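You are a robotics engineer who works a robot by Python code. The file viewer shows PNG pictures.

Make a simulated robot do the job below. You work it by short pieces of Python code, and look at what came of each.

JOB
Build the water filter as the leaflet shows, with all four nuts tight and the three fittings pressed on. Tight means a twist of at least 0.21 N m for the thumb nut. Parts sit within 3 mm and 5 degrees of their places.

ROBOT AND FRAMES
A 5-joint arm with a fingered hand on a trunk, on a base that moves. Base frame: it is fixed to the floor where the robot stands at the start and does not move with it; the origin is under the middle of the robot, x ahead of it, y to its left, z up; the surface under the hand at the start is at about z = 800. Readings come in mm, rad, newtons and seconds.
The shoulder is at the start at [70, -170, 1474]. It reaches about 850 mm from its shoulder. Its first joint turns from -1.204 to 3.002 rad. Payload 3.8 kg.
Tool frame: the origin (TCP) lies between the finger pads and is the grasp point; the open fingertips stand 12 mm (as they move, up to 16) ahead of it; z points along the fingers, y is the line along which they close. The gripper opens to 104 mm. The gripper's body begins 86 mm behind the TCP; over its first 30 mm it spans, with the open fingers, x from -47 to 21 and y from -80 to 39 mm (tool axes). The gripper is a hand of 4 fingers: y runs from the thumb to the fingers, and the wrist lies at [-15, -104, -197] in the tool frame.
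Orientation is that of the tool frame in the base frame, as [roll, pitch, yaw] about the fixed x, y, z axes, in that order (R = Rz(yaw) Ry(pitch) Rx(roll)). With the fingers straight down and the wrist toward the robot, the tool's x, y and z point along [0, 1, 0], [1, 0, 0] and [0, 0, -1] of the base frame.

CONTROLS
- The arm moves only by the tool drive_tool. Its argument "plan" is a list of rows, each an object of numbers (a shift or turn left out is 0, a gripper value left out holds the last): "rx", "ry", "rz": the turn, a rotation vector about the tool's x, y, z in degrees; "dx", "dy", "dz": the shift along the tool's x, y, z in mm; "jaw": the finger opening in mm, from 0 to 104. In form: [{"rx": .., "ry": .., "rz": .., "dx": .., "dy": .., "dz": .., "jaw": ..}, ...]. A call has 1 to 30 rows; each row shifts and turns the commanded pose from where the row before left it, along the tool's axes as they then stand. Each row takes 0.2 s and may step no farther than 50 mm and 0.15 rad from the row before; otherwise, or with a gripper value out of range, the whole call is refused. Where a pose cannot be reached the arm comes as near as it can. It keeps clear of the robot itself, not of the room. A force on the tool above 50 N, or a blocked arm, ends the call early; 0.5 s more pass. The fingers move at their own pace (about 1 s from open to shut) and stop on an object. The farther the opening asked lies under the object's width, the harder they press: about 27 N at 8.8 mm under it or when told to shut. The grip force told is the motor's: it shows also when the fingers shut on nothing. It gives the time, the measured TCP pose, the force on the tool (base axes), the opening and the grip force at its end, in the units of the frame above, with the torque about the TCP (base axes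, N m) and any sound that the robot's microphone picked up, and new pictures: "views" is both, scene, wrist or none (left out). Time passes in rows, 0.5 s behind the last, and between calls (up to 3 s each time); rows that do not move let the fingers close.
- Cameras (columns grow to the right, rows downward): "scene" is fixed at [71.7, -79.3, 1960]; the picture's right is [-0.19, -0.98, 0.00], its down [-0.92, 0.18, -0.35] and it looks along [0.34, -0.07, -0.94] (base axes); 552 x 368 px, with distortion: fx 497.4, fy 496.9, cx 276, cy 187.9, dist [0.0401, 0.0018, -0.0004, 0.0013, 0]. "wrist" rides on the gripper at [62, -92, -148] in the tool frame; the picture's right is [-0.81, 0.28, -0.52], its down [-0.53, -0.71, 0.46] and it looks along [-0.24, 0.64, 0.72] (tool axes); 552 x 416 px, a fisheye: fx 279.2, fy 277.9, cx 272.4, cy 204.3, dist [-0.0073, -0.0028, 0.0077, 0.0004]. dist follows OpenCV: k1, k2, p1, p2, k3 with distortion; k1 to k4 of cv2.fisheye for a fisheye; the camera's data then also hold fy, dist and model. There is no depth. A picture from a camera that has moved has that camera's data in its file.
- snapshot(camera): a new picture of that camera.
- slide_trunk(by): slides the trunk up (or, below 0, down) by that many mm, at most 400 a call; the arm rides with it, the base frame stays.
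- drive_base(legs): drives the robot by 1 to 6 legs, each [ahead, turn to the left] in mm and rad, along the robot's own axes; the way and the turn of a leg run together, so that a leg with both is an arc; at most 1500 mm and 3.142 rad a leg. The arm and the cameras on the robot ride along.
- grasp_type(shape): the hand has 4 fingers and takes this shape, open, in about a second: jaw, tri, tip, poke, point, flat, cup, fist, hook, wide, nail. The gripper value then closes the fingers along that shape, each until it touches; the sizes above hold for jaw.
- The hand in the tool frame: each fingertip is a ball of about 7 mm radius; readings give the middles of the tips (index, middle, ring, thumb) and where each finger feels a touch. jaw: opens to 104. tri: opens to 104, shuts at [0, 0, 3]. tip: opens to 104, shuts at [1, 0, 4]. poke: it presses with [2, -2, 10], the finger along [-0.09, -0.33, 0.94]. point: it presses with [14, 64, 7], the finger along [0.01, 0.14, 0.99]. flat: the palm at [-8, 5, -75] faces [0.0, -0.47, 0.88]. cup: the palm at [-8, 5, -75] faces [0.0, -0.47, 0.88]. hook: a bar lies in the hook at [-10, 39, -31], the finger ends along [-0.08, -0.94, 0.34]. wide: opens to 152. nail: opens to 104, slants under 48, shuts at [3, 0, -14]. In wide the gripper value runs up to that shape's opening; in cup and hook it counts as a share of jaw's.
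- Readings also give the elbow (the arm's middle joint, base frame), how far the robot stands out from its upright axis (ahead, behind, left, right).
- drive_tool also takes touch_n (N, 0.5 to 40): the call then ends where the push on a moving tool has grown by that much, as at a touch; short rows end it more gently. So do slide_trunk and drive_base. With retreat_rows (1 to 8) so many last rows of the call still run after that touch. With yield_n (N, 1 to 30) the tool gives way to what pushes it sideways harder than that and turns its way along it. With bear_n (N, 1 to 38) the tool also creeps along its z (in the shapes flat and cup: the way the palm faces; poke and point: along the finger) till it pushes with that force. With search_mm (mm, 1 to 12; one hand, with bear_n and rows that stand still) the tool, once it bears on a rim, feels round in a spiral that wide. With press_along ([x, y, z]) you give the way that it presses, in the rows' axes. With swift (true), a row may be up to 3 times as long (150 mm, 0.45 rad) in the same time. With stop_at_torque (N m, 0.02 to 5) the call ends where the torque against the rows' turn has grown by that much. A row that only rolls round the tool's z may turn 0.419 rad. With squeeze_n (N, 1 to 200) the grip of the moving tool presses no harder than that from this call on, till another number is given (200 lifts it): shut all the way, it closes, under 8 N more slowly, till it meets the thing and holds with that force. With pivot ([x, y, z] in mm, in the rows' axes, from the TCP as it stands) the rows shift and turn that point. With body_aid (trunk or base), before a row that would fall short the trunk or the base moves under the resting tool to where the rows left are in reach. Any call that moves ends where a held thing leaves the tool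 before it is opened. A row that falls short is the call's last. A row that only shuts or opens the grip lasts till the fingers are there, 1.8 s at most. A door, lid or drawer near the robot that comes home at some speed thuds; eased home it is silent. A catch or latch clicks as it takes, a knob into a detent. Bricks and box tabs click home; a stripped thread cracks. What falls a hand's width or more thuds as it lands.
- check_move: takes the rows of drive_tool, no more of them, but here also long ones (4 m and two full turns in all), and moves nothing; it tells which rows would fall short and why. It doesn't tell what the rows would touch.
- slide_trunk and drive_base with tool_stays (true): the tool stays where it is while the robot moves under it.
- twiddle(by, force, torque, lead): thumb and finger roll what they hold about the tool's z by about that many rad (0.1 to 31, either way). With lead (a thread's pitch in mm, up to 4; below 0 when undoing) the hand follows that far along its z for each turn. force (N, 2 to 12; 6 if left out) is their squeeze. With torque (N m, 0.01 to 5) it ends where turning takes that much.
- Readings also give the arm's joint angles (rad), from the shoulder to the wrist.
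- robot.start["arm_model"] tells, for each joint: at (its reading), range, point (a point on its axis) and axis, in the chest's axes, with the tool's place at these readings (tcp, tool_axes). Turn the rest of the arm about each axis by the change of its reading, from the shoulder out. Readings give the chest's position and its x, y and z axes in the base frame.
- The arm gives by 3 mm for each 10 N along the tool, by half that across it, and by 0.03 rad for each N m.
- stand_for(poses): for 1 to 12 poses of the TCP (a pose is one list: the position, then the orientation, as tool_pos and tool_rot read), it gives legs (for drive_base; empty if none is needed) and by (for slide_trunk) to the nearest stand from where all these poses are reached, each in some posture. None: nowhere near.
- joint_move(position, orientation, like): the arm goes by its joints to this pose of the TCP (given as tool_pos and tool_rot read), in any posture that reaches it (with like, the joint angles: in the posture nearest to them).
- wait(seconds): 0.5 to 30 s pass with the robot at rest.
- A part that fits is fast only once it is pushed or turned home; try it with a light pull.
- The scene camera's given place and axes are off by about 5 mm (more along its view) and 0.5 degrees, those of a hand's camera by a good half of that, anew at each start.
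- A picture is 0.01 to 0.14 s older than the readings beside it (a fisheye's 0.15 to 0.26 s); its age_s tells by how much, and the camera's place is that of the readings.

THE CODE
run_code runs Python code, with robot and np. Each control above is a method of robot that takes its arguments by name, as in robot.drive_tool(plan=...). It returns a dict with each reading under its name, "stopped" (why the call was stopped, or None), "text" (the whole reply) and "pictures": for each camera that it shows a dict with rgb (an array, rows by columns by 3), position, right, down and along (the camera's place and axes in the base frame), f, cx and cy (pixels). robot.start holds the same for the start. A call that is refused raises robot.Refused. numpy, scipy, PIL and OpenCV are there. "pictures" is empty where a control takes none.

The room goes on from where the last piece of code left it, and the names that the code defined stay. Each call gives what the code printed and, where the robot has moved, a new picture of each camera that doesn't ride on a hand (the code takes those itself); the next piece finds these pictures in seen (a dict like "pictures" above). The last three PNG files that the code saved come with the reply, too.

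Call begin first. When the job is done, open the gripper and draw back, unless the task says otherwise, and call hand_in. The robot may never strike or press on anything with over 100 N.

Request:
begin()

```text
The code runs in /workdir/runs/start0.
time: 0.0
tool_pos: [286.1, -401.6, 981.2]
tool_rot: [-3.141, 0.001, 1.57]
wrist_force: [-0.5, 0.3, -0.6]
moment: [-0.02, 0.03, 0.0]
opening: 103.7
grasp_force: 0.0
shape: jaw
fingertips: [[6.0, 58.3, 3.8], [-10.9, 59.0, 3.8], [-27.6, 59.8, 0.1], [-0.1, -59.0, 2.2]]
joint angles: [-0.925, 1.227, 0.0, 1.951, 0.0, -0.38, 1.227]
elbow: [-1.2, -487.4, 1382.4]
trunk travel left (down, up): [-926.0, 14.0]
robot x, y, heading: [3.8, 1.9, 0.001]
stands out: [363.0, 272.0, 309.0, 563.0]
chest position: [0.4, -1.3, 1475.3]
chest axes: [[1.0, 0.0, 0.0], [0.0, 1.0, 0.0003], [0.0, -0.0003, 1.0]]
at 0 s; pictures: scene
```

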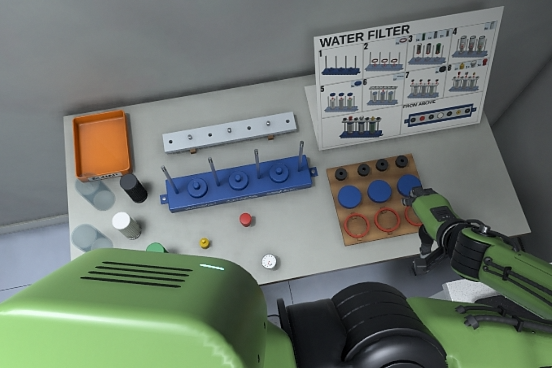

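```python
import numpy as np, cv2
from PIL import Image
print({k:v for k,v in robot.start.items() if k not in ('pictures',)})
p=robot.start['pictures']['scene']
print({k:v for k,v in p.items() if k!='rgb'})
Image.fromarray(p['rgb']).resize((1656,1104),Image.LANCZOS).save('s.png')
r=robot.snapshot(camera='wrist')
w=r['pictures']['wrist']
print({k:v for k,v in w.items() if k!='rgb'})
Image.fromarray(w['rgb']).resize((1104,832),Image.LANCZOS).save('w.png')
```

```text
{'stopped': None, 'text': 'time: 0.0\ntool_pos: [286.1, -401.6, 981.2]\ntool_rot: [-3.141, 0.001, 1.57]\nwrist_force: [-0.5, 0.3, -0.6]\nmoment: [-0.02, 0.03, 0.0]\nopening: 103.7\ngrasp_force: 0.0\nshape: jaw\nfingertips: [[6.0, 58.3, 3.8], [-10.9, 59.0, 3.8], [-27.6, 59.8, 0.1], [-0.1, -59.0, 2.2]]\njoint angles: [-0.925, 1.227, 0.0, 1.951, 0.0, -0.38, 1.227]\nelbow: [-1.2, -487.4, 1382.4]\ntrunk travel left (down, up): [-926.0, 14.0]\nrobot x, y, heading: [3.8, 1.9, 0.001]\nstands out: [363.0, 272.0, 309.0, 563.0]\nchest position: [0.4, -1.3, 1475.3]\nchest axes: [[1.0, 0.0, 0.0], [0.0, 1.0, 0.0003], [0.0, -0.0003, 1.0]]', 'time': 0.0, 'tool_pos': [286.1, -401.6, 981.2], 'tool_rot': [-3.141, 0.001, 1.57], 'wrist_force': [-0.5, 0.3, -0.6], 'moment': [-0.02, 0.03, 0.0], 'opening': 103.7, 'grasp_force': 0.0, 'shape': 'jaw', 'fingertips': [[6.0, 58.3, 3.8], [-10.9, 59.0, 3.8], [-27.6, 59.8, 0.1], [-0.1, -59.0, 2.2]], 'joint angles': [-0.925, 1.227, 0.0, 1.951, 0.0, -0.38, 1.227], 'elbow': [-1.2, -487.4, 1382.4], 'trunk travel left (down, up)': [-926.0, 14.0], 'robot x, y, heading': [3.8, 1.9, 0.001], 'stands out': [363.0, 272.0, 309.0, 563.0], 'chest position': [0.4, -1.3, 1475.3], 'chest axes': [[1.0, 0.0, 0.0], [0.0, 1.0, 0.0003], [0.0, -0.0003, 1.0]], 'arm_model': {'at': [-0.92502, 1.22732, 0.0, 1.95075, 0.0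, -0.37996, 1.22732], 'range': [[-1.15192, 2.96706], [-0.40143, 2.56563], [0.0, 0.0], [0.03491, 2.51327], [0.0, 0.0], [-2.00713, 2.00713], [-3.00197, 3.00197]], 'point': [[70.0, -100.0, 0.1], [70.0, -169.2, 0.1], [42.6, -265.1, -20.5], [-3.5, -488.9, -92.3], [55.5, -483.2, -167.1], [182.4, -415.9, -295.6], [215.5, -415.9, -339.5]], 'axis': [[0.0, -1.0, 0.0003], [-0.6018, 0.0002, 0.7986], [0.0, 0.0, 0.0], [0.752, -0.3366, 0.5668], [0.0, 0.0, 0.0], [0.752, -0.3366, 0.5668], [0.6018, -0.0003, -0.7987]], 'slides': [False, False, False, False, False, False, False], 'tcp': [286.9, -401.0, -492.9], 'tool_axes': [[0.0, 1.0, -0.0003], [1.0, 0.0, 0.0], [0.0, -0.0003, -1.0]]}}
{'position': array([  71.7,  -79.3, 1960. ]), 'right': array([-0.1928, -0.9812,  0.    ]), 'down': array([-0.9209,  0.1809, -0.3453]), 'along': array([ 0.3388, -0.0666, -0.9385]), 'f': 497.4, 'cx': 276.0, 'cy': 187.9, 'fy': 496.9, 'dist': array([ 0.0401,  0.0018, -0.0004,  0.0013,  0.    ]), 'model': 'radial', 'age_s': 0.024}
{'position': array([ 195.2, -340. , 1130. ]), 'right': array([ 0.2765, -0.8096,  0.5178]), 'down': array([-0.7133, -0.534 , -0.454 ]), 'along': array([ 0.644 , -0.2439, -0.7252]), 'f': 279.2, 'cx': 272.4, 'cy': 204.3, 'fy': 277.9, 'dist': array([-0.0073, -0.0028,  0.0077,  0.0004]), 'model': 'fisheye', 'age_s': 0.179}
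at 0 s; pictures: s.png, w.png
```

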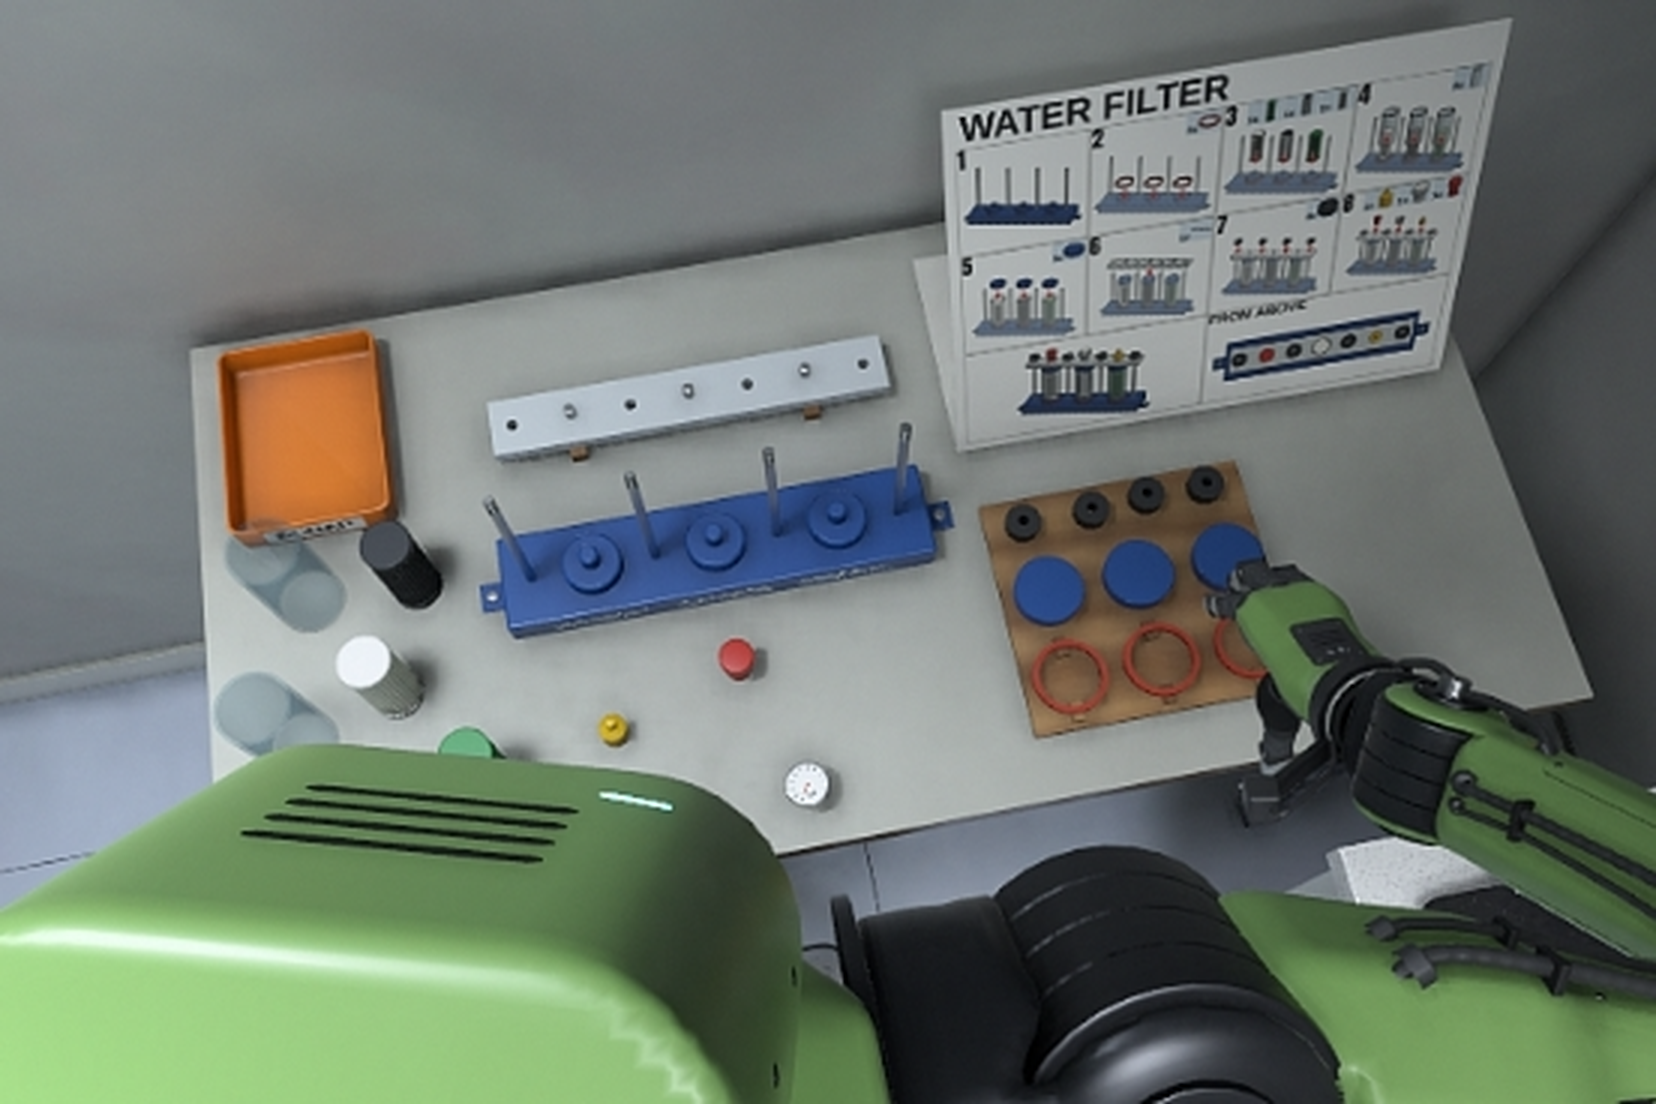

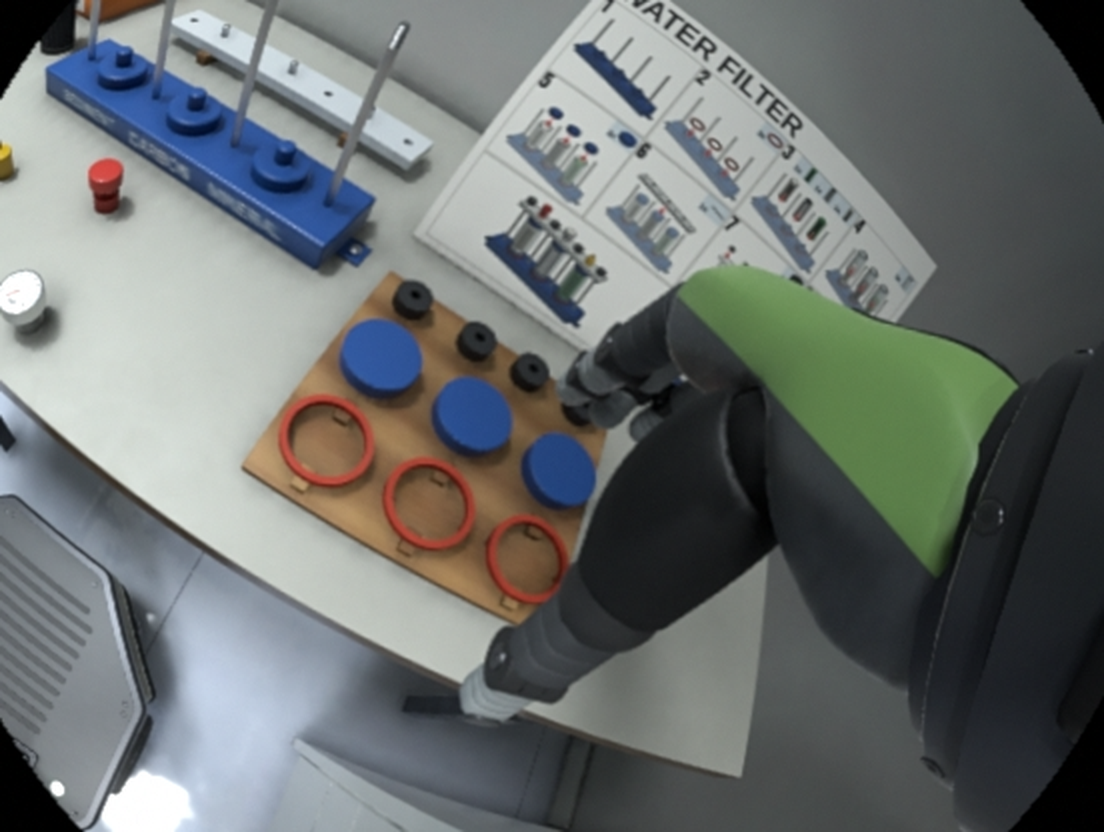

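```python
from scipy.spatial.transform import Rotation as Rot
np.set_printoptions(precision=3,suppress=True,linewidth=160)
def RM(rpy): return Rot.from_euler('xyz',rpy).as_matrix()
def camR(p): return np.array([p['right'],p['down'],p['along']]).T
def ray(p,u,v):
    K=np.array([[p['f'],0,p['cx']],[0,p['fy'],p['cy']],[0,0,1.]])
    pt=np.array([[[u,v]]],float)
    if p['model']=='fisheye':
        x=cv2.fisheye.undistortPoints(pt,K,np.array(p['dist'],float))[0,0]
    else:
        x=cv2.undistortPoints(pt,K,np.array(p['dist'],float))[0,0]
    d=camR(p)@np.array([x[0],x[1],1]);return d/np.linalg.norm(d)
def hit(p,u,v,z):
    d=ray(p,u,v);o=np.array(p['position']);return o+d*(z-o[2])/d[2]
def proj(p,X):
    X=np.atleast_2d(np.array(X,float))
    c=(X-np.array(p['position']))@camR(p)
    if p['model']=='fisheye':
        r=np.hypot(c[:,0],c[:,1]);th=np.arctan2(r,c[:,2]);k=p['dist']
        td=th*(1+k[0]*th**2+k[1]*th**4+k[2]*th**6+k[3]*th**8)
        s=td/np.maximum(r,1e-9)
        return np.c_[p['f']*c[:,0]*s+p['cx'],p['fy']*c[:,1]*s+p['cy']]
    K=np.array([[p['f'],0,p['cx']],[0,p['fy'],p['cy']],[0,0,1.]])
    return cv2.projectPoints(c,np.zeros(3),np.zeros(3),K,np.array(p['dist'],float))[0][:,0]
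def tri(obs):
    A=np.zeros((3,3));b=np.zeros(3)
    for p,u,v in obs:
        d=ray(p,u,v);M=np.eye(3)-np.outer(d,d);A+=M;b+=M@np.array(p['position'])
    X=np.linalg.solve(A,b)
    return X,[np.round(proj(p,X)[0]-[u,v],1).tolist() for p,u,v in obs]
S0=robot.start['pictures']['scene'];W0=w
def s3(u,v): return ((u+.5)/3-.5,(v+.5)/3-.5)
def w2(u,v): return ((u+.5)/2-.5,(v+.5)/2-.5)
for n,a,b in [('rod4top',(906,427),(402,27)),('red',(736,657),(106,172)),('gauge',(807,784),(21,293)),('nut1',(1023,520),(413,295)),('cap1',(1049,589),(381,354)),('ring1',(1070,676),(326,440)),('tab',(940,514),(354,251)),('spig3',(838,508),(286,147)),('board',(1035,738),(243,467)),('tablecorner',(1592,696),(742,776)),('leafTR',(1511,18),(937,266)),('leafBL',(958,450),(415,236))]:
    print(n,*tri([(S0,*s3(*a)),(W0,*w2(*b))]))
for n,a in [('tl',(192,350)),('tray',(300,440)),('black',(414,585)),('white',(395,695)),('glass1',(312,600)),('glass2',(305,740)),('yellow',(613,733)),('tabL',(492,597))]:
    print(n,hit(S0,*s3(*a),800))
```

```text
rod4top [ 509.162 -218.12   996.1  ] [[-1.4, 1.4], [3.4, 0.0]]
red [410.36 -71.58 845.64] [[-0.2, 1.1], [1.5, -0.8]]
gauge [ 302.166 -107.674  843.239] [[0.0, 1.1], [1.4, -1.3]]
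nut1 [ 483.111 -317.019  834.55 ] [[-1.4, 1.2], [3.1, 0.0]]
cap1 [ 420.546 -323.213  836.646] [[-1.2, 1.3], [3.2, -0.3]]
ring1 [ 348.208 -323.617  832.825] [[-0.8, 1.4], [3.0, -1.0]]
tab [ 507.91  -255.3    814.836] [[-1.3, 1.5], [3.1, -0.3]]
spig3 [ 507.787 -169.753  868.294] [[-1.0, 1.6], [2.9, -0.6]]
board [ 308.52  -288.711  821.543] [[-0.2, 0.9], [1.5, -1.1]]
tablecorner [ 263.674 -733.488  800.134] [[0.2, 0.4], [0.1, -0.6]]
leafTR [ 710.821 -703.36  1071.606] [[-1.0, -0.1], [0.6, 0.7]]
leafBL [ 563.991 -283.843  812.483] [[-1.1, 1.0], [2.2, 0.1]]
tl [792.106 343.005 800.   ]
tray [688.222 258.352 800.   ]
black [538.765 176.755 800.   ]
white [448.271 200.759 800.   ]
glass1 [541.751 259.46  800.   ]
glass2 [425.26  273.554 800.   ]
yellow [383.582  34.34  800.   ]
tabL [516.027 115.25  800.   ]
at 0 s; pictures: none, as the robot has not moved
```

```python
from scipy.optimize import least_squares
AM=robot.start['arm_model']
ACT=[0,1,3,5,6]
def fk_chest(q):
    T=np.eye(4);pts=[]
    for i in range(7):
        a=np.array(AM['axis'][i]);p=np.array(AM['point'][i])
        pts.append(T[:3,:3]@p+T[:3,3])
        if i not in ACT: continue
        a=a/np.linalg.norm(a)
        R=Rot.from_rotvec(a*(q[i]-AM['at'][i])).as_matrix()
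        M=np.eye(4);M[:3,:3]=R;M[:3,3]=p-R@p
        T=T@M
    return T[:3,:3]@np.array(AM['tcp'])+T[:3,3], T[:3,:3]@np.array(AM['tool_axes']).T, pts
def Rz(a): return Rot.from_euler('z',a).as_matrix()
R0=np.array([[0,1,0],[1,0,0],[0,0,-1.]]).T
def Rdown(deg): return Rz(np.radians(deg))@R0
LO=np.array([AM['range'][i][0] for i in ACT]);HI=np.array([AM['range'][i][1] for i in ACT])
def full(q5):
    q=np.zeros(7);q[ACT]=q5;return q
def ik(pos,R,base=(0,0,0),q0=None,z0=1475,zfree=True):
    Rb=Rz(base[2]);
    if q0 is None:q0=np.array(AM['at'])[ACT]
    def f(x):
        p,Rr,_=fk_chest(full(x[:5]))
        p=Rb@p+np.array([base[0],base[1],x[5]*1000 if zfree else z0]);Rr=Rb@Rr
        return np.r_[(p-pos)/100,Rot.from_matrix(R.T@Rr).as_rotvec(),1e-4*(x[5]-z0/1000)]
    s=least_squares(f,np.r_[np.clip(q0,LO+1e-3,HI-1e-3),min(z0/1000,1.488)],bounds=(np.r_[LO,.55],np.r_[HI,1.489]))
    return s.x[:5],s.x[5]*1000,np.linalg.norm(s.fun[:3])*100,np.degrees(np.linalg.norm(s.fun[3:6]))
for P in [(286,-401,981),(350,-323,835),(510,-170,870),(510,-70,870),(510,30,870),(540,180,880)]:
    for yaw in [-60,-30,-15,0,15,30,45,60,90]:
        q,z,e,a=ik(np.array(P,float),Rdown(yaw))
        print(P,yaw,q,round(z),round(e,1),round(a,1))
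print(robot.check_move(plan=[dict(dx=100)])['text'])
print(robot.check_move(plan=[dict(rz=20)])['text'])
print(robot.check_move(plan=[dict(dz=100)])['text'])
```

```text
(286, -401, 981) -60 [-0.608  0.822  2.175 -1.395  1.593] 1451 0.0 0.0
(286, -401, 981) -30 [-0.782  0.986  2.066 -0.865  1.386] 1475 0.0 0.0
(286, -401, 981) -15 [-0.863  1.11   2.014 -0.618  1.315] 1476 0.0 0.0
(286, -401, 981) 0 [-0.925  1.223  1.949 -0.378  1.223] 1475 0.0 0.0
(286, -401, 981) 15 [-0.979  1.34   1.883 -0.151  1.127] 1470 0.0 0.0
(286, -401, 981) 30 [-1.027  1.461  1.819  0.06   1.023] 1462 0.0 0.0
(286, -401, 981) 45 [-1.075  1.583  1.757  0.254  0.911] 1452 0.0 0.0
(286, -401, 981) 60 [-1.126  1.709  1.698  0.427  0.788] 1442 0.0 0.0
(286, -401, 981) 90 [-1.152  1.812  1.577  0.773  0.474] 1415 6.4 10.2
(350, -323, 835) -60 [-0.152  0.584  2.452 -2.007  1.22 ] 1184 0.8 1.6
(350, -323, 835) -30 [-0.435  0.537  2.094 -1.151  0.882] 1329 0.0 0.0
(350, -323, 835) -15 [-1.     1.925  2.4   -0.996  2.141] 1208 0.0 0.0
(350, -323, 835) 0 [-0.925  1.715  2.31  -0.739  1.716] 1224 0.0 0.0
(350, -323, 835) 15 [-0.925  1.678  2.201 -0.473  1.468] 1240 0.0 0.0
(350, -323, 835) 30 [-0.944  1.724  2.102 -0.221  1.3  ] 1246 0.0 0.0
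(350, -323, 835) 45 [-0.967  1.808  2.013  0.011  1.159] 1245 0.0 0.0
(350, -323, 835) 60 [-0.994  1.909  1.933  0.224  1.026] 1240 0.0 0.0
(350, -323, 835) 90 [-1.069  2.139  1.792  0.575  0.739] 1227 0.0 0.0
(510, -170, 870) -60 [ 0.365  0.103  2.03  -2.007  0.95 ] 1197 9.6 25.5
(510, -170, 870) -30 [ 0.419  0.082  2.172 -2.007  0.459] 1141 5.3 12.9
(510, -170, 870) -15 [ 0.441  0.061  2.196 -2.007  0.23 ] 1127 2.3 5.5
(510, -170, 870) 0 [ 0.102  0.024  1.263 -0.719  0.012] 1489 0.3 1.2
(510, -170, 870) 15 [-0.26   2.566  2.233 -0.067  2.558] 957 28.1 13.6
(510, -170, 870) 30 [-0.213  2.566  2.202  0.041  2.387] 942 33.5 11.7
(510, -170, 870) 45 [-0.194  2.566  2.18   0.127  2.198] 937 40.3 13.9
(510, -170, 870) 60 [-0.195  2.566  2.162  0.203  1.982] 940 47.7 18.3
(510, -170, 870) 90 [-0.248  2.566  2.128  0.362  1.431] 963 62.2 26.4
(510, -70, 870) -60 [ 0.219 -0.076  1.135 -0.999  0.942] 1489 8.8 35.7
(510, -70, 870) -30 [ 0.124 -0.099  1.213 -0.748  0.4  ] 1489 5.3 22.6
(510, -70, 870) -15 [ 0.11  -0.113  1.223 -0.694  0.164] 1489 3.4 14.6
(510, -70, 870) 0 [ 0.113 -0.127  1.223 -0.687 -0.059] 1489 1.4 6.3
(510, -70, 870) 15 [ 0.096 -0.181  1.741 -1.216 -0.302] 1351 0.0 0.0
(510, -70, 870) 30 [-0.038  2.566  2.389 -0.101  2.659] 904 105.9 24.6
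(510, -70, 870) 45 [-0.012  2.384  2.418 -0.081  2.307] 908 111.3 26.9
(510, -70, 870) 60 [-0.022  2.1    2.441 -0.043  1.834] 922 111.4 33.1
(510, -70, 870) 90 [-0.055  1.986  2.423  0.09   1.295] 939 113.9 43.1
(510, 30, 870) -60 [ 0.291 -0.207  0.964 -0.926  0.946] 1489 10.2 43.3
(510, 30, 870) -30 [ 0.154 -0.239  1.089 -0.626  0.341] 1489 6.7 29.9
(510, 30, 870) -15 [ 0.14  -0.254  1.098 -0.578  0.1  ] 1489 4.8 21.7
(510, 30, 870) 0 [ 0.147 -0.267  1.096 -0.583 -0.119] 1489 3.0 13.4
(510, 30, 870) 15 [ 0.053  2.481  2.513 -0.166  2.98 ] 888 181.6 35.6
(510, 30, 870) 30 [ 0.051  2.126  2.513 -0.11   2.449] 894 181.9 37.8
(510, 30, 870) 45 [ 0.023  1.874  2.513 -0.063  1.989] 905 180.0 41.7
(510, 30, 870) 60 [ 0.006  1.764  2.513 -0.019  1.696] 912 178.8 45.0
(510, 30, 870) 90 [-0.01   1.713  2.513  0.07   1.274] 920 179.1 52.8
(540, 180, 880) -60 [ 0.943 -0.401  0.035 -0.878  1.287] 1412 13.0 49.3
(540, 180, 880) -30 [ 0.736 -0.383  0.035 -0.233  0.528] 1483 8.5 39.1
(540, 180, 880) -15 [ 0.711 -0.391  0.035 -0.128  0.267] 1488 7.0 31.3
(540, 180, 880) 0 [ 0.705 -0.401  0.041 -0.101  0.042] 1489 5.3 23.0
(540, 180, 880) 15 [ 0.081  2.134  2.513 -0.037  2.891] 885 320.8 49.6
(540, 180, 880) 30 [0.019 1.678 2.513 0.002 2.083] 905 318.1 53.7
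(540, 180, 880) 45 [-0.003  1.543  2.513  0.04   1.754] 911 316.1 55.4
(540, 180, 880) 60 [-0.004  1.502  2.513  0.076  1.567] 912 315.4 56.3
(540, 180, 880) 90 [0.003 1.494 2.513 0.15  1.267] 912 315.4 61.5
would fall short: row 1 (row 1: the arm can't take that pose from this posture; short by 91.0 mm and 0.0 rad; no clear posture reaches the last pose from here; it does with the tool turned by [0.192, -0.192, 0.0] rad about the base axes; with body_aid the robot looks for a place from which the rows are in reach)
fingertips at the last pose, as now bent (base frame): [[345.0, -295.0, 978.0], [346.0, -312.0, 977.0], [346.0, -329.0, 981.0], [228.0, -301.0, 979.0]]
every row is in reach
fingertips at the last pose, as now bent (base frame): [[343.0, -415.0, 978.0], [339.0, -432.0, 977.0], [333.0, -448.0, 981.0], [231.0, -381.0, 979.0]]
would fall short: row 1 (row 1: the arm can't take that pose from this posture; short by 99.0 mm and 0.0 rad; the last pose is in reach with the trunk moved by -100.0 mm; with body_aid the robot looks for a place from which the rows are in reach)
fingertips at the last pose, as now bent (base frame): [[345.0, -395.0, 878.0], [346.0, -412.0, 877.0], [346.0, -429.0, 881.0], [228.0, -401.0, 879.0]]
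at 0 s; pictures: scene
```

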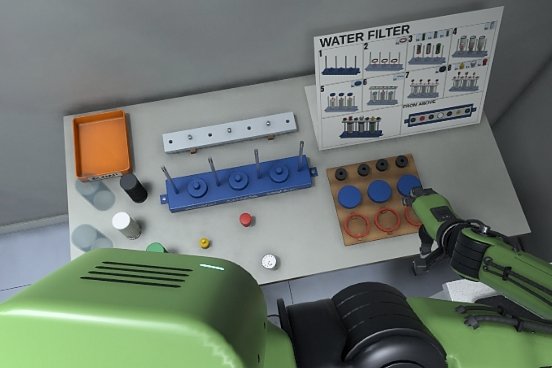

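```python
ST={'r':robot.start}
def upd(r):
    if 'tool_pos' in r: ST['r']=r
    return r
def cur():
    r=ST['r'];return np.array(r['tool_pos'],float),RM(r['tool_rot'])
def curq(): return np.array(ST['r']['joint angles'])[ACT]
def chest():
    r=ST['r'];return np.array(r['chest position'],float),np.array(r['chest axes'],float).T
def brief(r=None):
    r=r or ST['r'];R=RM(r['tool_rot'])
    yaw=np.degrees(np.arctan2(R[1,1],R[0,1]))
    print('t',r['time'],'pos',r['tool_pos'],'zax',R[:,2],'yaw %.1f'%yaw,'F',r['wrist_force'],'M',r['moment'],'open',r['opening'],'gf',r['grasp_force'],'q',np.array(r['joint angles'])[ACT],'chestz',r['chest position'][2],'base',r['robot x, y, heading'],'STOP:' if r['stopped'] else '',r['stopped'] or '')
    known=('time','tool_pos','tool_rot','wrist_force','moment','opening','grasp_force','shape','fingertips','joint angles','elbow','trunk travel','robot x','stands out','chest')
    for l in r['text'].split('\n'):
        if l and not l.startswith(known): print('   |',l)
def fkw(q5,cp=None,cR=None):
    if cp is None: cp,cR=chest()
    p,R,pts=fk_chest(full(q5));return cp+cR@p,cR@R,[cp+cR@x for x in pts]
def rows_from(poses,p=None,R=None):
    if p is None:p,R=cur()
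    rows=[]
    for p2,R2 in poses:
        d=R.T@(p2-p);rv=np.degrees(Rot.from_matrix(R.T@R2).as_rotvec())
        rows.append(dict(dx=float(d[0]),dy=float(d[1]),dz=float(d[2]),rx=float(rv[0]),ry=float(rv[1]),rz=float(rv[2])));p,R=p2,R2
    return rows
CAMT=np.array([62,-92,-148.]);CAMR=np.array([[-0.81,0.28,-0.52],[-0.53,-0.71,0.46],[-0.24,0.64,0.72]]).T
p0,Rr0=cur();CAMT=Rr0.T@(W0['position']-p0);CAMR=Rr0.T@camR(W0);print(CAMT,CAMR)
HANDPTS=np.array([[x,y,z] for x in(-47,24) for y in(-68,74) for z in(-86,11)]+[[62,-92,-148],[-15,-104,-197]],float)
LB=np.array([564,-284,812.]);LT=np.array([711,-703,1072.])
Lup=np.array([LT[0]-LB[0],0,LT[2]-LB[2]]);Lup/=np.linalg.norm(Lup);Ln=np.array([-Lup[2],0,Lup[0]])
def look_solve(target,campos,pix=(150,200),base=(0,0,0),q0=None,clear=None,z0=1400):
    Rb=Rz(base[2]);dc=camR(W0).T@ray(W0,*pix)
    def f(x):
        p,R,pts=fkw(x[:5],np.array([base[0],base[1],x[5]*1000]),Rb)
        c=p+R@CAMT;d=R@CAMR@dc;t=target-c;t/=np.linalg.norm(t)
        H=p+HANDPTS@R.T
        pen=clear(H) if clear else np.zeros(1)
        return np.r_[(c-campos)/100,(d-t)*2,np.maximum(0,pen)/10,0.05*(x[:5]-q0),0.3*(x[5]-z0/1000)]
    if q0 is None:q0=curq()
    s=least_squares(f,np.r_[np.clip(q0,LO+.06,HI-.06),z0/1000],bounds=(np.r_[LO+.05,.9],np.r_[HI-.05,1.485]))
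    p,R,pts=fkw(s.x[:5],np.array([base[0],base[1],s.x[5]*1000]),Rb)
    return s.x[:5],s.x[5]*1000,p,R,s.fun
def clrL(H): return np.r_[40-(H-LB)@Ln,900-H[:,2]]
C=(LB+LT)/2
for tgt in [C,C+[0,105,0]+Lup*40,C+[0,-105,0]+Lup*40]:
  for D in (230,170):
    q,z,p,R,fun=look_solve(tgt,tgt+Ln*D,clear=clrL)
    print(q,round(z),p,R[:,2],p+R@CAMT,np.linalg.norm(p+R@CAMT-tgt).round(),fun[3:6])
```

```text
[  61.379  -91.037 -148.808] [[-0.81  -0.534 -0.243]
 [ 0.277 -0.713  0.645]
 [-0.517  0.455  0.725]]
[-0.363  1.608  1.514 -0.157  1.767] 1184 [ 560.524 -581.172  979.932] [ 0.544 -0.077 -0.835] [ 422.083 -487.678 1059.251] 245.0 [ 0.019 -0.069  0.042]
[-0.057  1.114  1.538 -0.523  1.442] 1234 [ 559.94  -588.911  958.469] [ 0.594 -0.174 -0.785] [ 449.898 -462.567 1036.742] 212.0 [-0.02  -0.325  0.136]
[ 0.068  0.569  1.143 -0.167  1.162] 1478 [ 562.775 -464.431  978.047] [ 0.583  0.117 -0.804] [ 446.267 -376.354 1091.481] 240.0 [ 0.009 -0.124  0.039]
[ 0.11   0.911  1.713 -0.333  0.401] 1272 [ 621.786 -465.74  1066.506] [ 0.742 -0.406 -0.533] [ 459.293 -378.486 1053.027] 212.0 [ 0.087 -0.105  0.325]
[-0.616  1.831  1.139  0.155  2.758] 1144 [ 551.847 -660.093  964.442] [ 0.578  0.25  -0.777] [ 444.338 -591.175 1098.198] 245.0 [-0.01  -0.083 -0.009]
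[-0.67   1.909  1.24  -0.232  2.655] 1140 [ 568.277 -684.504  972.425] [ 0.582 -0.071 -0.81 ] [ 473.884 -565.408 1077.804] 212.0 [-0.063 -0.342  0.063]
at 0 s; pictures: none, as the robot has not moved
```

```python
def qpath(q1,q0=None,step=35,rstep=0.11):
    if q0 is None:q0=curq()
    N=200;P=[fkw(q0+(q1-q0)*t)[:2] for t in np.linspace(0,1,N+1)]
    pc,Rc=cur();off=pc-P[0][0];Ro=Rc@P[0][1].T
    P=[(p+off,Ro@R) for p,R in P]
    out=[];lp,lR=P[0]
    for i in range(1,N+1):
        p,R=P[i]
        if i==N or np.linalg.norm(P[i+1][0]-lp)>step or np.linalg.norm(Rot.from_matrix(lR.T@P[i+1][1]).as_rotvec())>rstep:
            out.append((p,R));lp,lR=p,R
    return out
def run_poses(poses,**kw):
    rows=rows_from(poses);r=None
    for i in range(0,len(rows),30):
        r=upd(robot.drive_tool(plan=rows[i:i+30],**kw))
        if r['stopped']:break
    return r
PICS={}
def snap(name=None,cam='wrist',scale=2,save=None):
    r=robot.snapshot(camera=cam);p=r['pictures'][cam]
    p=dict(p);p['tool']=cur()
    if name:PICS[name]=p
    if save:
        im=Image.fromarray(p['rgb']);im.resize((im.width*scale,im.height*scale),Image.LANCZOS).save(save)
    return p
q1=np.array([0.068,0.569,1.143,-0.167,1.162])
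ps=qpath(q1)
for p,R in ps: 
    H=p+HANDPTS@R.T;print(p,((H-LB)@Ln).min().round(),H[:,2].min().round(),H[:,1].max().round())
print(robot.check_move(plan=rows_from(ps))['text'])
```

```text
[ 313.037 -423.455  981.519] 233.0 966.0 -354.0
[ 339.456 -444.198  982.077] 211.0 961.0 -367.0
[ 365.551 -462.92   982.348] 191.0 956.0 -380.0
[ 391.807 -478.569  981.872] 171.0 950.0 -390.0
[ 419.003 -489.966  980.378] 150.0 943.0 -397.0
[ 448.172 -495.834  977.937] 127.0 935.0 -401.0
[ 480.485 -494.843  975.112] 102.0 927.0 -399.0
[ 514.011 -486.718  973.166] 76.0 921.0 -393.0
[ 545.494 -473.794  973.06 ] 51.0 918.0 -382.0
[ 562.053 -465.276  973.858] 38.0 918.0 -376.0
every row is in reach
fingertips at the last pose, as now bent (base frame): [[606.0, -498.0, 996.0], [599.0, -511.0, 988.0], [588.0, -524.0, 983.0], [526.0, -425.0, 950.0]]
at 0 s; pictures: scene
```

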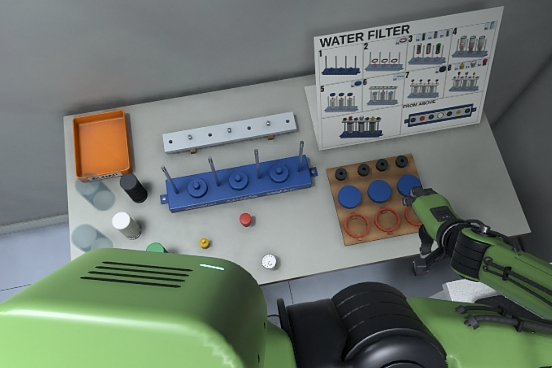

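```python
r=run_poses(ps[:5]);brief();snap('a1',save='a1.png')
ps=qpath(q1);r=run_poses(ps);brief();snap('a2',scale=3,save='a2.png')
print(fkw(curq())[0])
```

```text
t 1.5 pos [419.5, -488.4, 978.9] zax [ 0.333 -0.002 -0.943] yaw -23.7 F [0.1, -0.4, 0.2] M [0.01, 0.02, 0.0] open 103.8 gf 0.1 q [-0.428  0.897  1.548 -0.276  1.19 ] chestz 1474.3 base [3.8, 1.9, 0.001]  
   | joints allow a turn about the tool's z of: [0.0, 0.0]
t 3.0 pos [563.0, -463.8, 973.6] zax [ 0.584  0.119 -0.803] yaw -45.2 F [-0.5, 0.1, -0.2] M [0.02, -0.03, 0.01] open 103.8 gf 0.1 q [ 0.07   0.569  1.145 -0.169  1.162] chestz 1474.3 base [3.8, 1.9, 0.001]  
   | joints allow a turn about the tool's z of: [0.0, 0.0]
[ 564.527 -464.677  975.343]
at 3 s; pictures: scene, a1.png, a2.png
```

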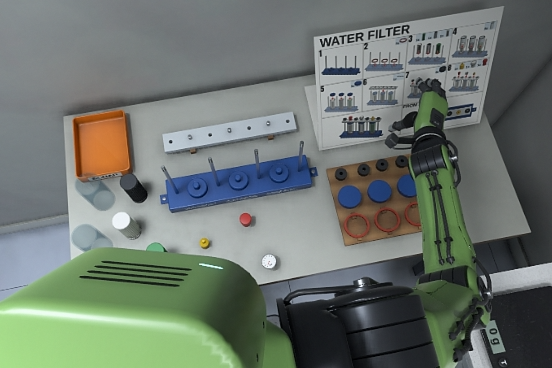

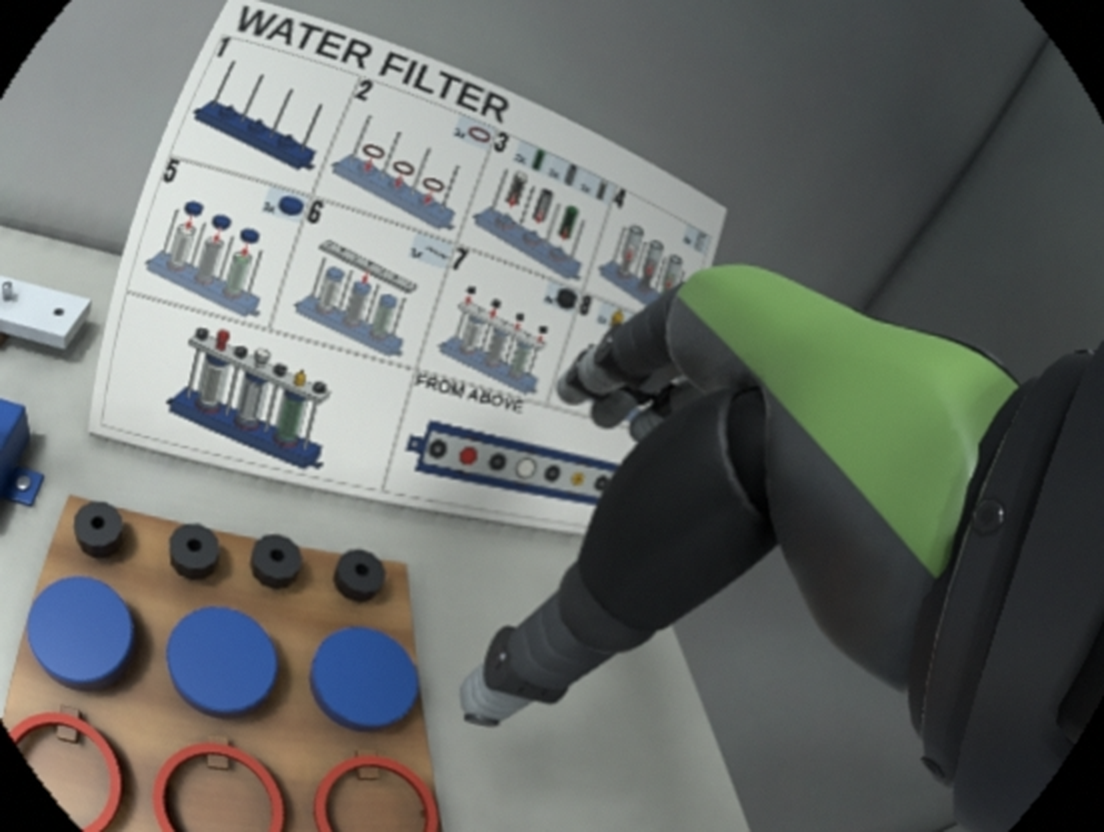

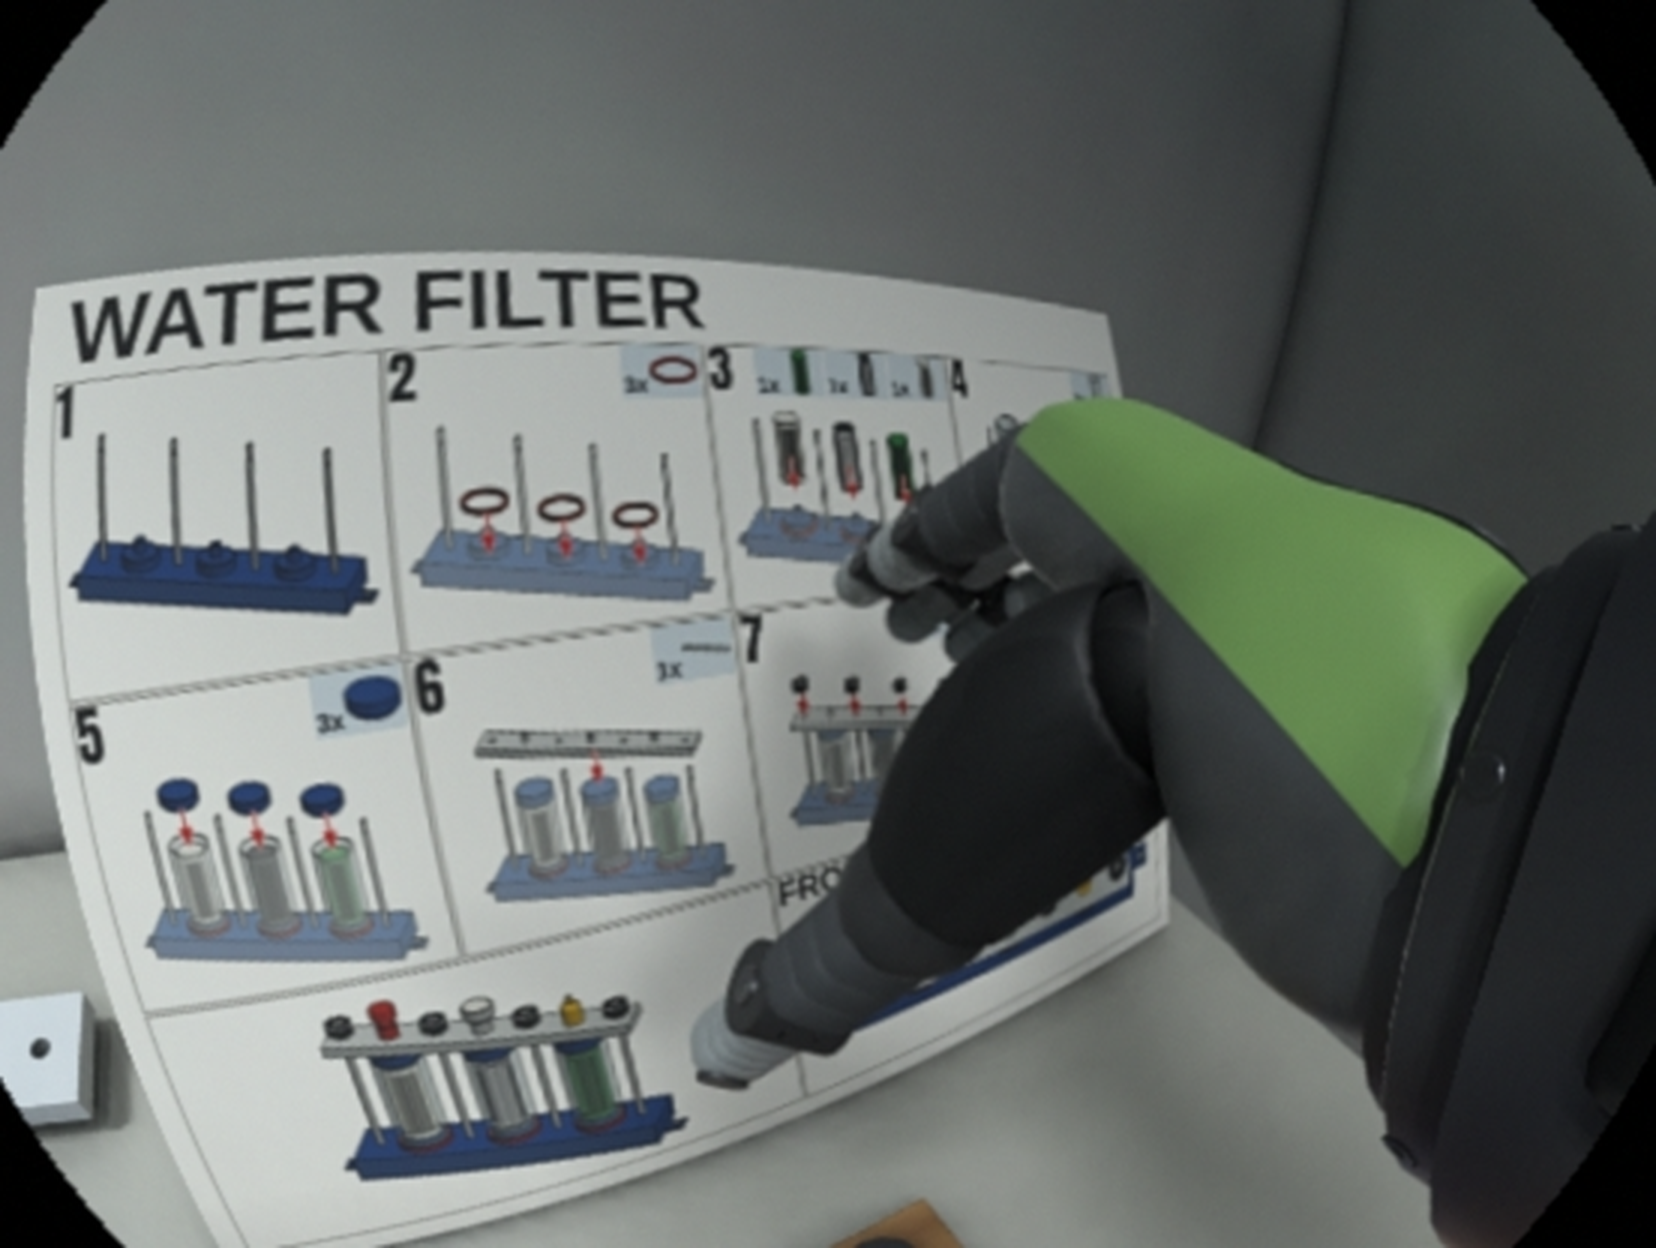

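```python
def look_fixed(target,campos,pix=(150,200),clear=None,q0=None,wd=2):
    dc=camR(W0).T@ray(W0,*pix)
    if q0 is None:q0=curq()
    def f(x):
        p,R,pts=fkw(x)
        c=p+R@CAMT;d=R@CAMR@dc;t=target-c;t/=np.linalg.norm(t)
        H=p+HANDPTS@R.T
        pen=clear(H) if clear else np.zeros(1)
        return np.r_[(c-campos)/100,(d-t)*wd,np.maximum(0,pen)/5,0.05*(x-q0)]
    s=least_squares(f,np.clip(q0,LO+.06,HI-.06),bounds=(LO+.05,HI-.05))
    p,R,pts=fkw(s.x)
    print('q',s.x,'tcp',p,'z',R[:,2],'cam',p+R@CAMT,'dist',np.linalg.norm(p+R@CAMT-target).round(),'aimerr',s.fun[3:6]/wd)
    return s.x
tgt=C+[0,-100,0]+Lup*20
q1=look_fixed(tgt,tgt+Ln*200,clear=clrL,pix=(170,200))
ps=qpath(q1)
for p,R in ps: 
    H=p+HANDPTS@R.T;print(p,((H-LB)@Ln).min().round(),H[:,2].min().round(),H[:,1].max().round())
```

```text
q [0.491 0.613 0.266 0.062 1.721] tcp [ 542.776 -616.708  942.41 ] z [ 0.744  0.068 -0.665] cam [ 464.364 -532.459 1087.16 ] dist 231.0 aimerr [-0.06  -0.184  0.038]
[ 566.641 -491.378  965.799] 32.0 910.0 -400.0
[ 567.846 -516.739  959.49 ] 31.0 905.0 -425.0
[ 566.82  -540.539  954.228] 32.0 901.0 -448.0
[ 563.784 -561.729  950.006] 35.0 898.0 -470.0
[ 558.833 -580.935  946.498] 41.0 897.0 -491.0
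[ 552.365 -597.335  943.693] 49.0 897.0 -509.0
[ 544.355 -611.487  941.37 ] 58.0 898.0 -525.0
[ 541.248 -615.831  940.666] 61.0 898.0 -527.0
at 3 s; pictures: none, as the robot has not moved
```

```python
print(robot.check_move(plan=rows_from(ps))['text'])
r=run_poses(ps);brief();snap('a3',scale=3,save='a3.png')
```

```text
every row is in reach
fingertips at the last pose, as now bent (base frame): [[553.0, -674.0, 944.0], [542.0, -676.0, 930.0], [528.0, -677.0, 920.0], [537.0, -558.0, 940.0]]
t 5.1 pos [541.1, -616.9, 941.9] zax [ 0.744  0.069 -0.664] yaw -85.1 F [0.4, 0.1, 0.0] M [-0.05, -0.01, 0.01] open 103.8 gf 0.0 q [0.475 0.616 0.293 0.044 1.738] chestz 1473.6 base [3.8, 1.9, 0.001]  
   | joints allow a turn about the tool's z of: [0.0, 0.0]
at 5 s; pictures: scene, a3.png
```

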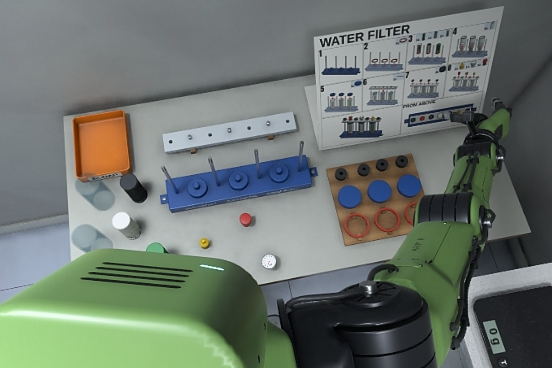

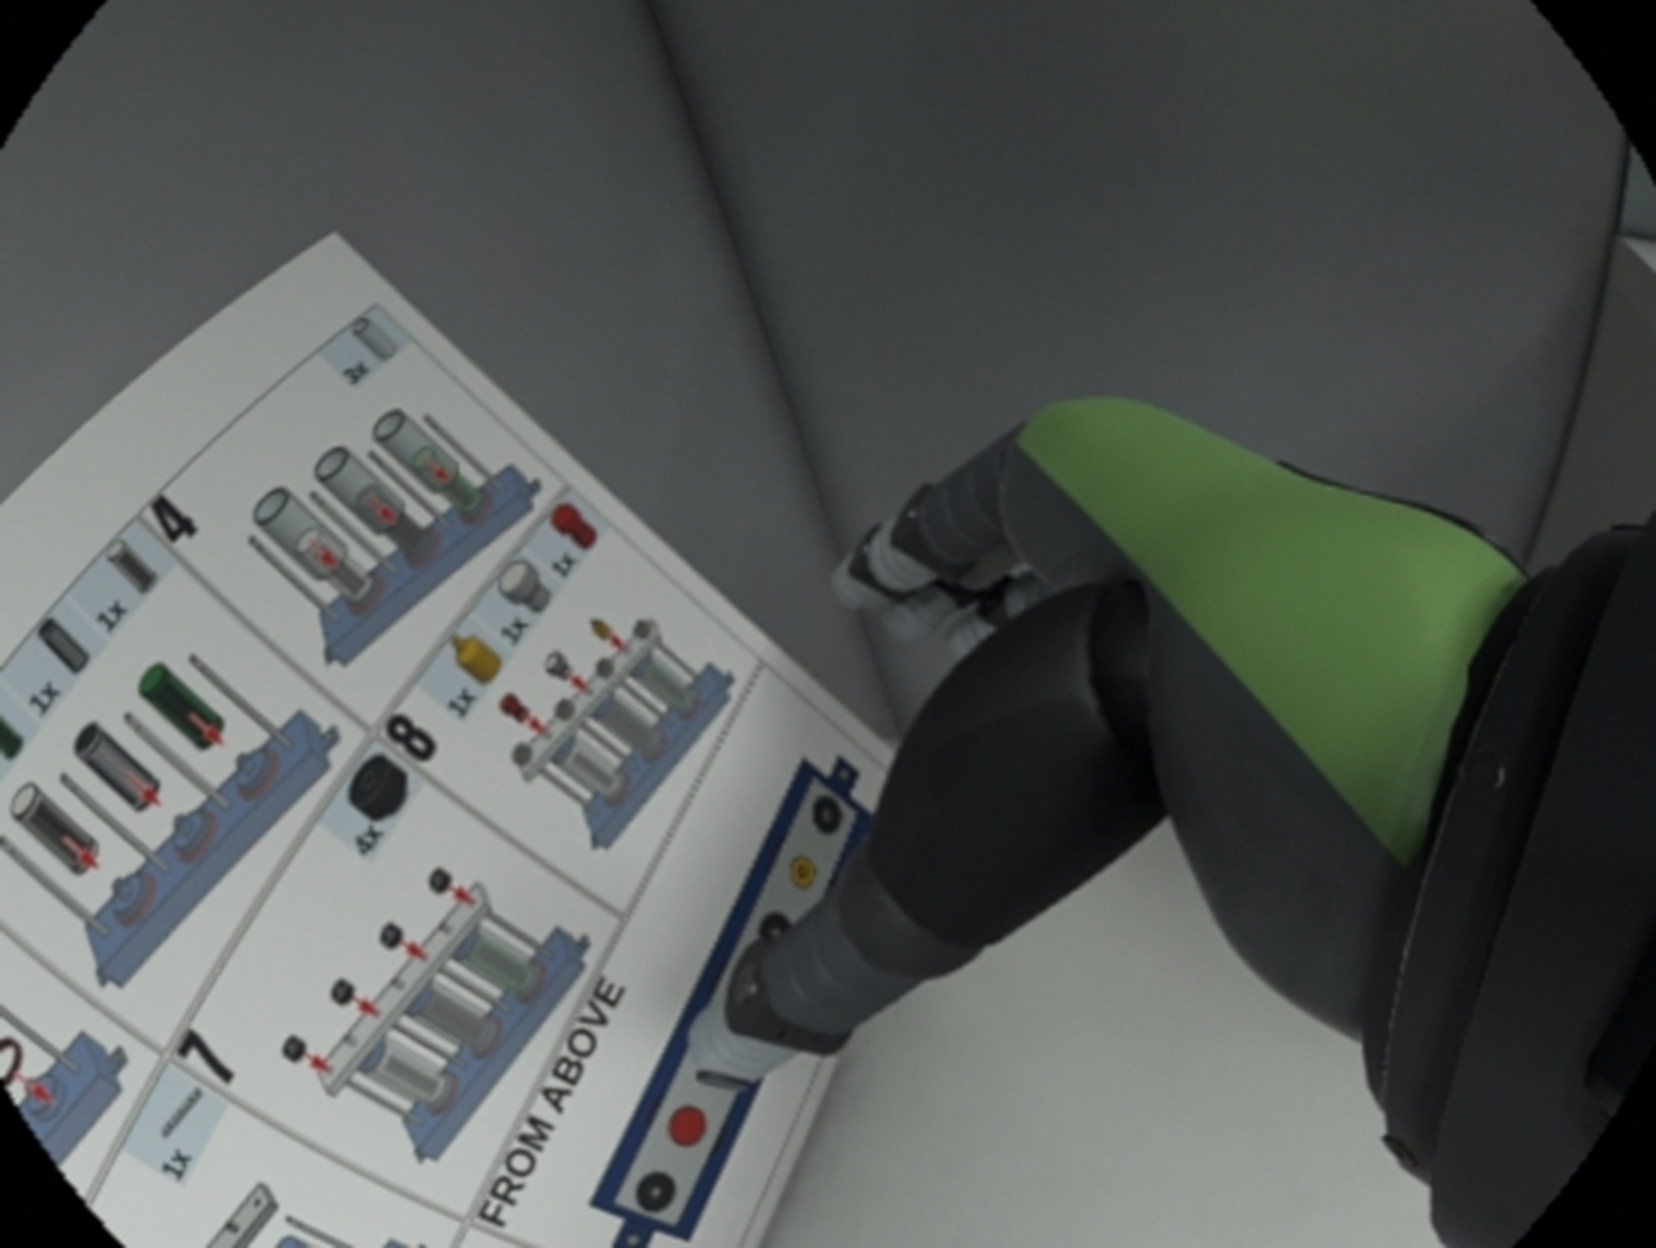

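```python
def ik5(pos,zax=(0,0,-1),q0=None,cp=None,cR=None):
    if q0 is None:q0=curq()
    zax=np.array(zax,float);zax/=np.linalg.norm(zax)
    def f(x):
        p,R,_=fkw(x,cp,cR);return np.r_[(p-pos)/100,R[:,2]-zax,1e-4*(x-q0)]
    s=least_squares(f,np.clip(q0,LO+1e-3,HI-1e-3),bounds=(LO,HI))
    p,R,_=fkw(s.x,cp,cR)
    return s.x,np.linalg.norm(p-pos),np.degrees(np.linalg.norm(R[:,2]-zax)),np.degrees(np.arctan2(R[1,1],R[0,1]))
qa=np.array([-0.428,0.897,1.548,-0.276,1.19])
for P in [(380,-400,1050),(400,-300,1070),(420,-154,1080),(420,-50,1080),(420,30,1080),(420,-154,900),(510,-154,870),(510,-70,870),(510,30,870),(350,-323,835)]:
    print(P,ik5(np.array(P,float),q0=np.array([-0.4,0.3,1.8,-0.8,0.4])))
```

```text
(380, -400, 1050) (array([-0.155,  0.641,  2.073, -1.74 ,  1.381]), np.float64(1.4667749014410244e-06), np.float64(1.0143238121792591e-05), np.float64(-69.96784392672778))
(400, -300, 1070) (array([-0.167,  0.461,  2.256, -1.593,  0.816]), np.float64(6.876941382322914e-07), np.float64(9.801610904810103e-06), np.float64(-35.60788780510263))
(420, -154, 1080) (array([-0.086, -0.003,  2.292, -1.561, -0.005]), np.float64(5.771292770576467e-07), np.float64(9.777060872279119e-06), np.float64(0.22254037419381537))
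(420, -50, 1080) (array([-0.056, -0.326,  2.221, -1.594, -0.56 ]), np.float64(9.380678462881616e-07), np.float64(9.858980310242358e-06), np.float64(25.538333452111658))
(420, 30, 1080) (array([ 0.137, -0.401,  1.976, -1.807, -0.624]), np.float64(23.226524870804887), np.float64(12.413490486526232), np.float64(38.80392301764044))
(420, -154, 900) (array([-0.194, -0.002,  1.737, -0.897, -0.004]), np.float64(2.3601373748733968e-07), np.float64(9.752632534434614e-06), np.float64(0.1427578336984288))
(510, -154, 870) (array([ 0.09 , -0.002,  1.333, -0.778, -0.003]), np.float64(4.638898123283987e-07), np.float64(9.75328172990884e-06), np.float64(0.1368364398825344))
(510, -70, 870) (array([ 0.112, -0.143,  1.29 , -0.771, -0.238]), np.float64(5.068293775585677e-07), np.float64(9.771688787438891e-06), np.float64(11.89218202431168))
(510, 30, 870) (array([ 0.179, -0.294,  1.145, -0.746, -0.494]), np.float64(6.44747417964533e-07), np.float64(9.810009066863565e-06), np.float64(26.346672743234556))
(350, -323, 835) (array([-0.332,  0.349,  1.523, -0.606,  0.568]), np.float64(2.0665097961810013e-07), np.float64(9.743224885865802e-06), np.float64(-20.230243241343388))
at 5 s; pictures: none, as the robot has not moved
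```

```python
def goq(q1,**kw):
    ps=qpath(np.array(q1,float));r=run_poses(ps,**kw);return r
def minz(q1,q0=None):
    return min((p+HANDPTS@R.T)[:,2].min() for p,R in qpath(np.array(q1,float),q0))
goq([0.068,0.569,1.143,-0.167,1.162]);goq(qa);brief()
qq=np.array([-0.4,0.3,1.8,-0.8,0.4])
for n,P in [('b1',(380,-330,1050)),('b2',(430,-200,1060)),('b3',(430,-60,1060))]:
    q=ik5(np.array(P,float),q0=qq)[0];print(minz(q));goq(q);brief();snap(n,save=n+'.png')
```

```text
t 8.5 pos [419.9, -488.8, 980.5] zax [ 0.34  -0.003 -0.94 ] yaw -23.7 F [0.2, -0.4, 0.1] M [0.01, 0.02, -0.01] open 103.8 gf 0.0 q [-0.424  0.892  1.546 -0.279  1.185] chestz 1474.6 base [3.8, 1.9, 0.001]  
   | joints allow a turn about the tool's z of: [0.0, 0.0]
950.9180336683379
t 10.3 pos [379.4, -329.4, 1050.7] zax [ 0.     0.001 -1.   ] yaw -42.1 F [-0.1, 1.1, -0.9] M [0.01, 0.01, -0.01] open 103.8 gf 0.0 q [-0.257  0.55   2.229 -1.541  0.997] chestz 1474.7 base [3.8, 1.9, 0.001]  
   | joints allow a turn about the tool's z of: [0.0, 0.0]
1033.245730858806
t 12.0 pos [428.8, -199.7, 1058.2] zax [-0.003 -0.003 -1.   ] yaw -9.6 F [0.2, -0.3, -0.2] M [0.03, 0.01, 0.04] open 103.8 gf 0.0 q [-0.098  0.14   2.213 -1.484  0.225] chestz 1474.7 base [3.8, 1.9, 0.001]  
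   | joints allow a turn about the tool's z of: [0.0, 0.0]
1037.7306084855065
t 13.2 pos [427.1, -96.7, 1053.9] zax [-0.026 -0.001 -1.   ] yaw 13.2 F [0.4, -0.7, 0.9] M [0.0, 0.01, -0.02] open 103.8 gf 0.1 q [-0.077 -0.175  2.176 -1.497 -0.295] chestz 1473.6 base [3.8, 1.9, 0.001]  
   | out of reach, approached as far as the arm can: row 4 (row 4: the arm would meet the robot's body; short by 9.0 mm and 0.035 rad)
   | joints allow a turn about the tool's z of: [0.0, 0.0]
at 13 s; pictures: scene, b1.png, b2.png, b3.png
```

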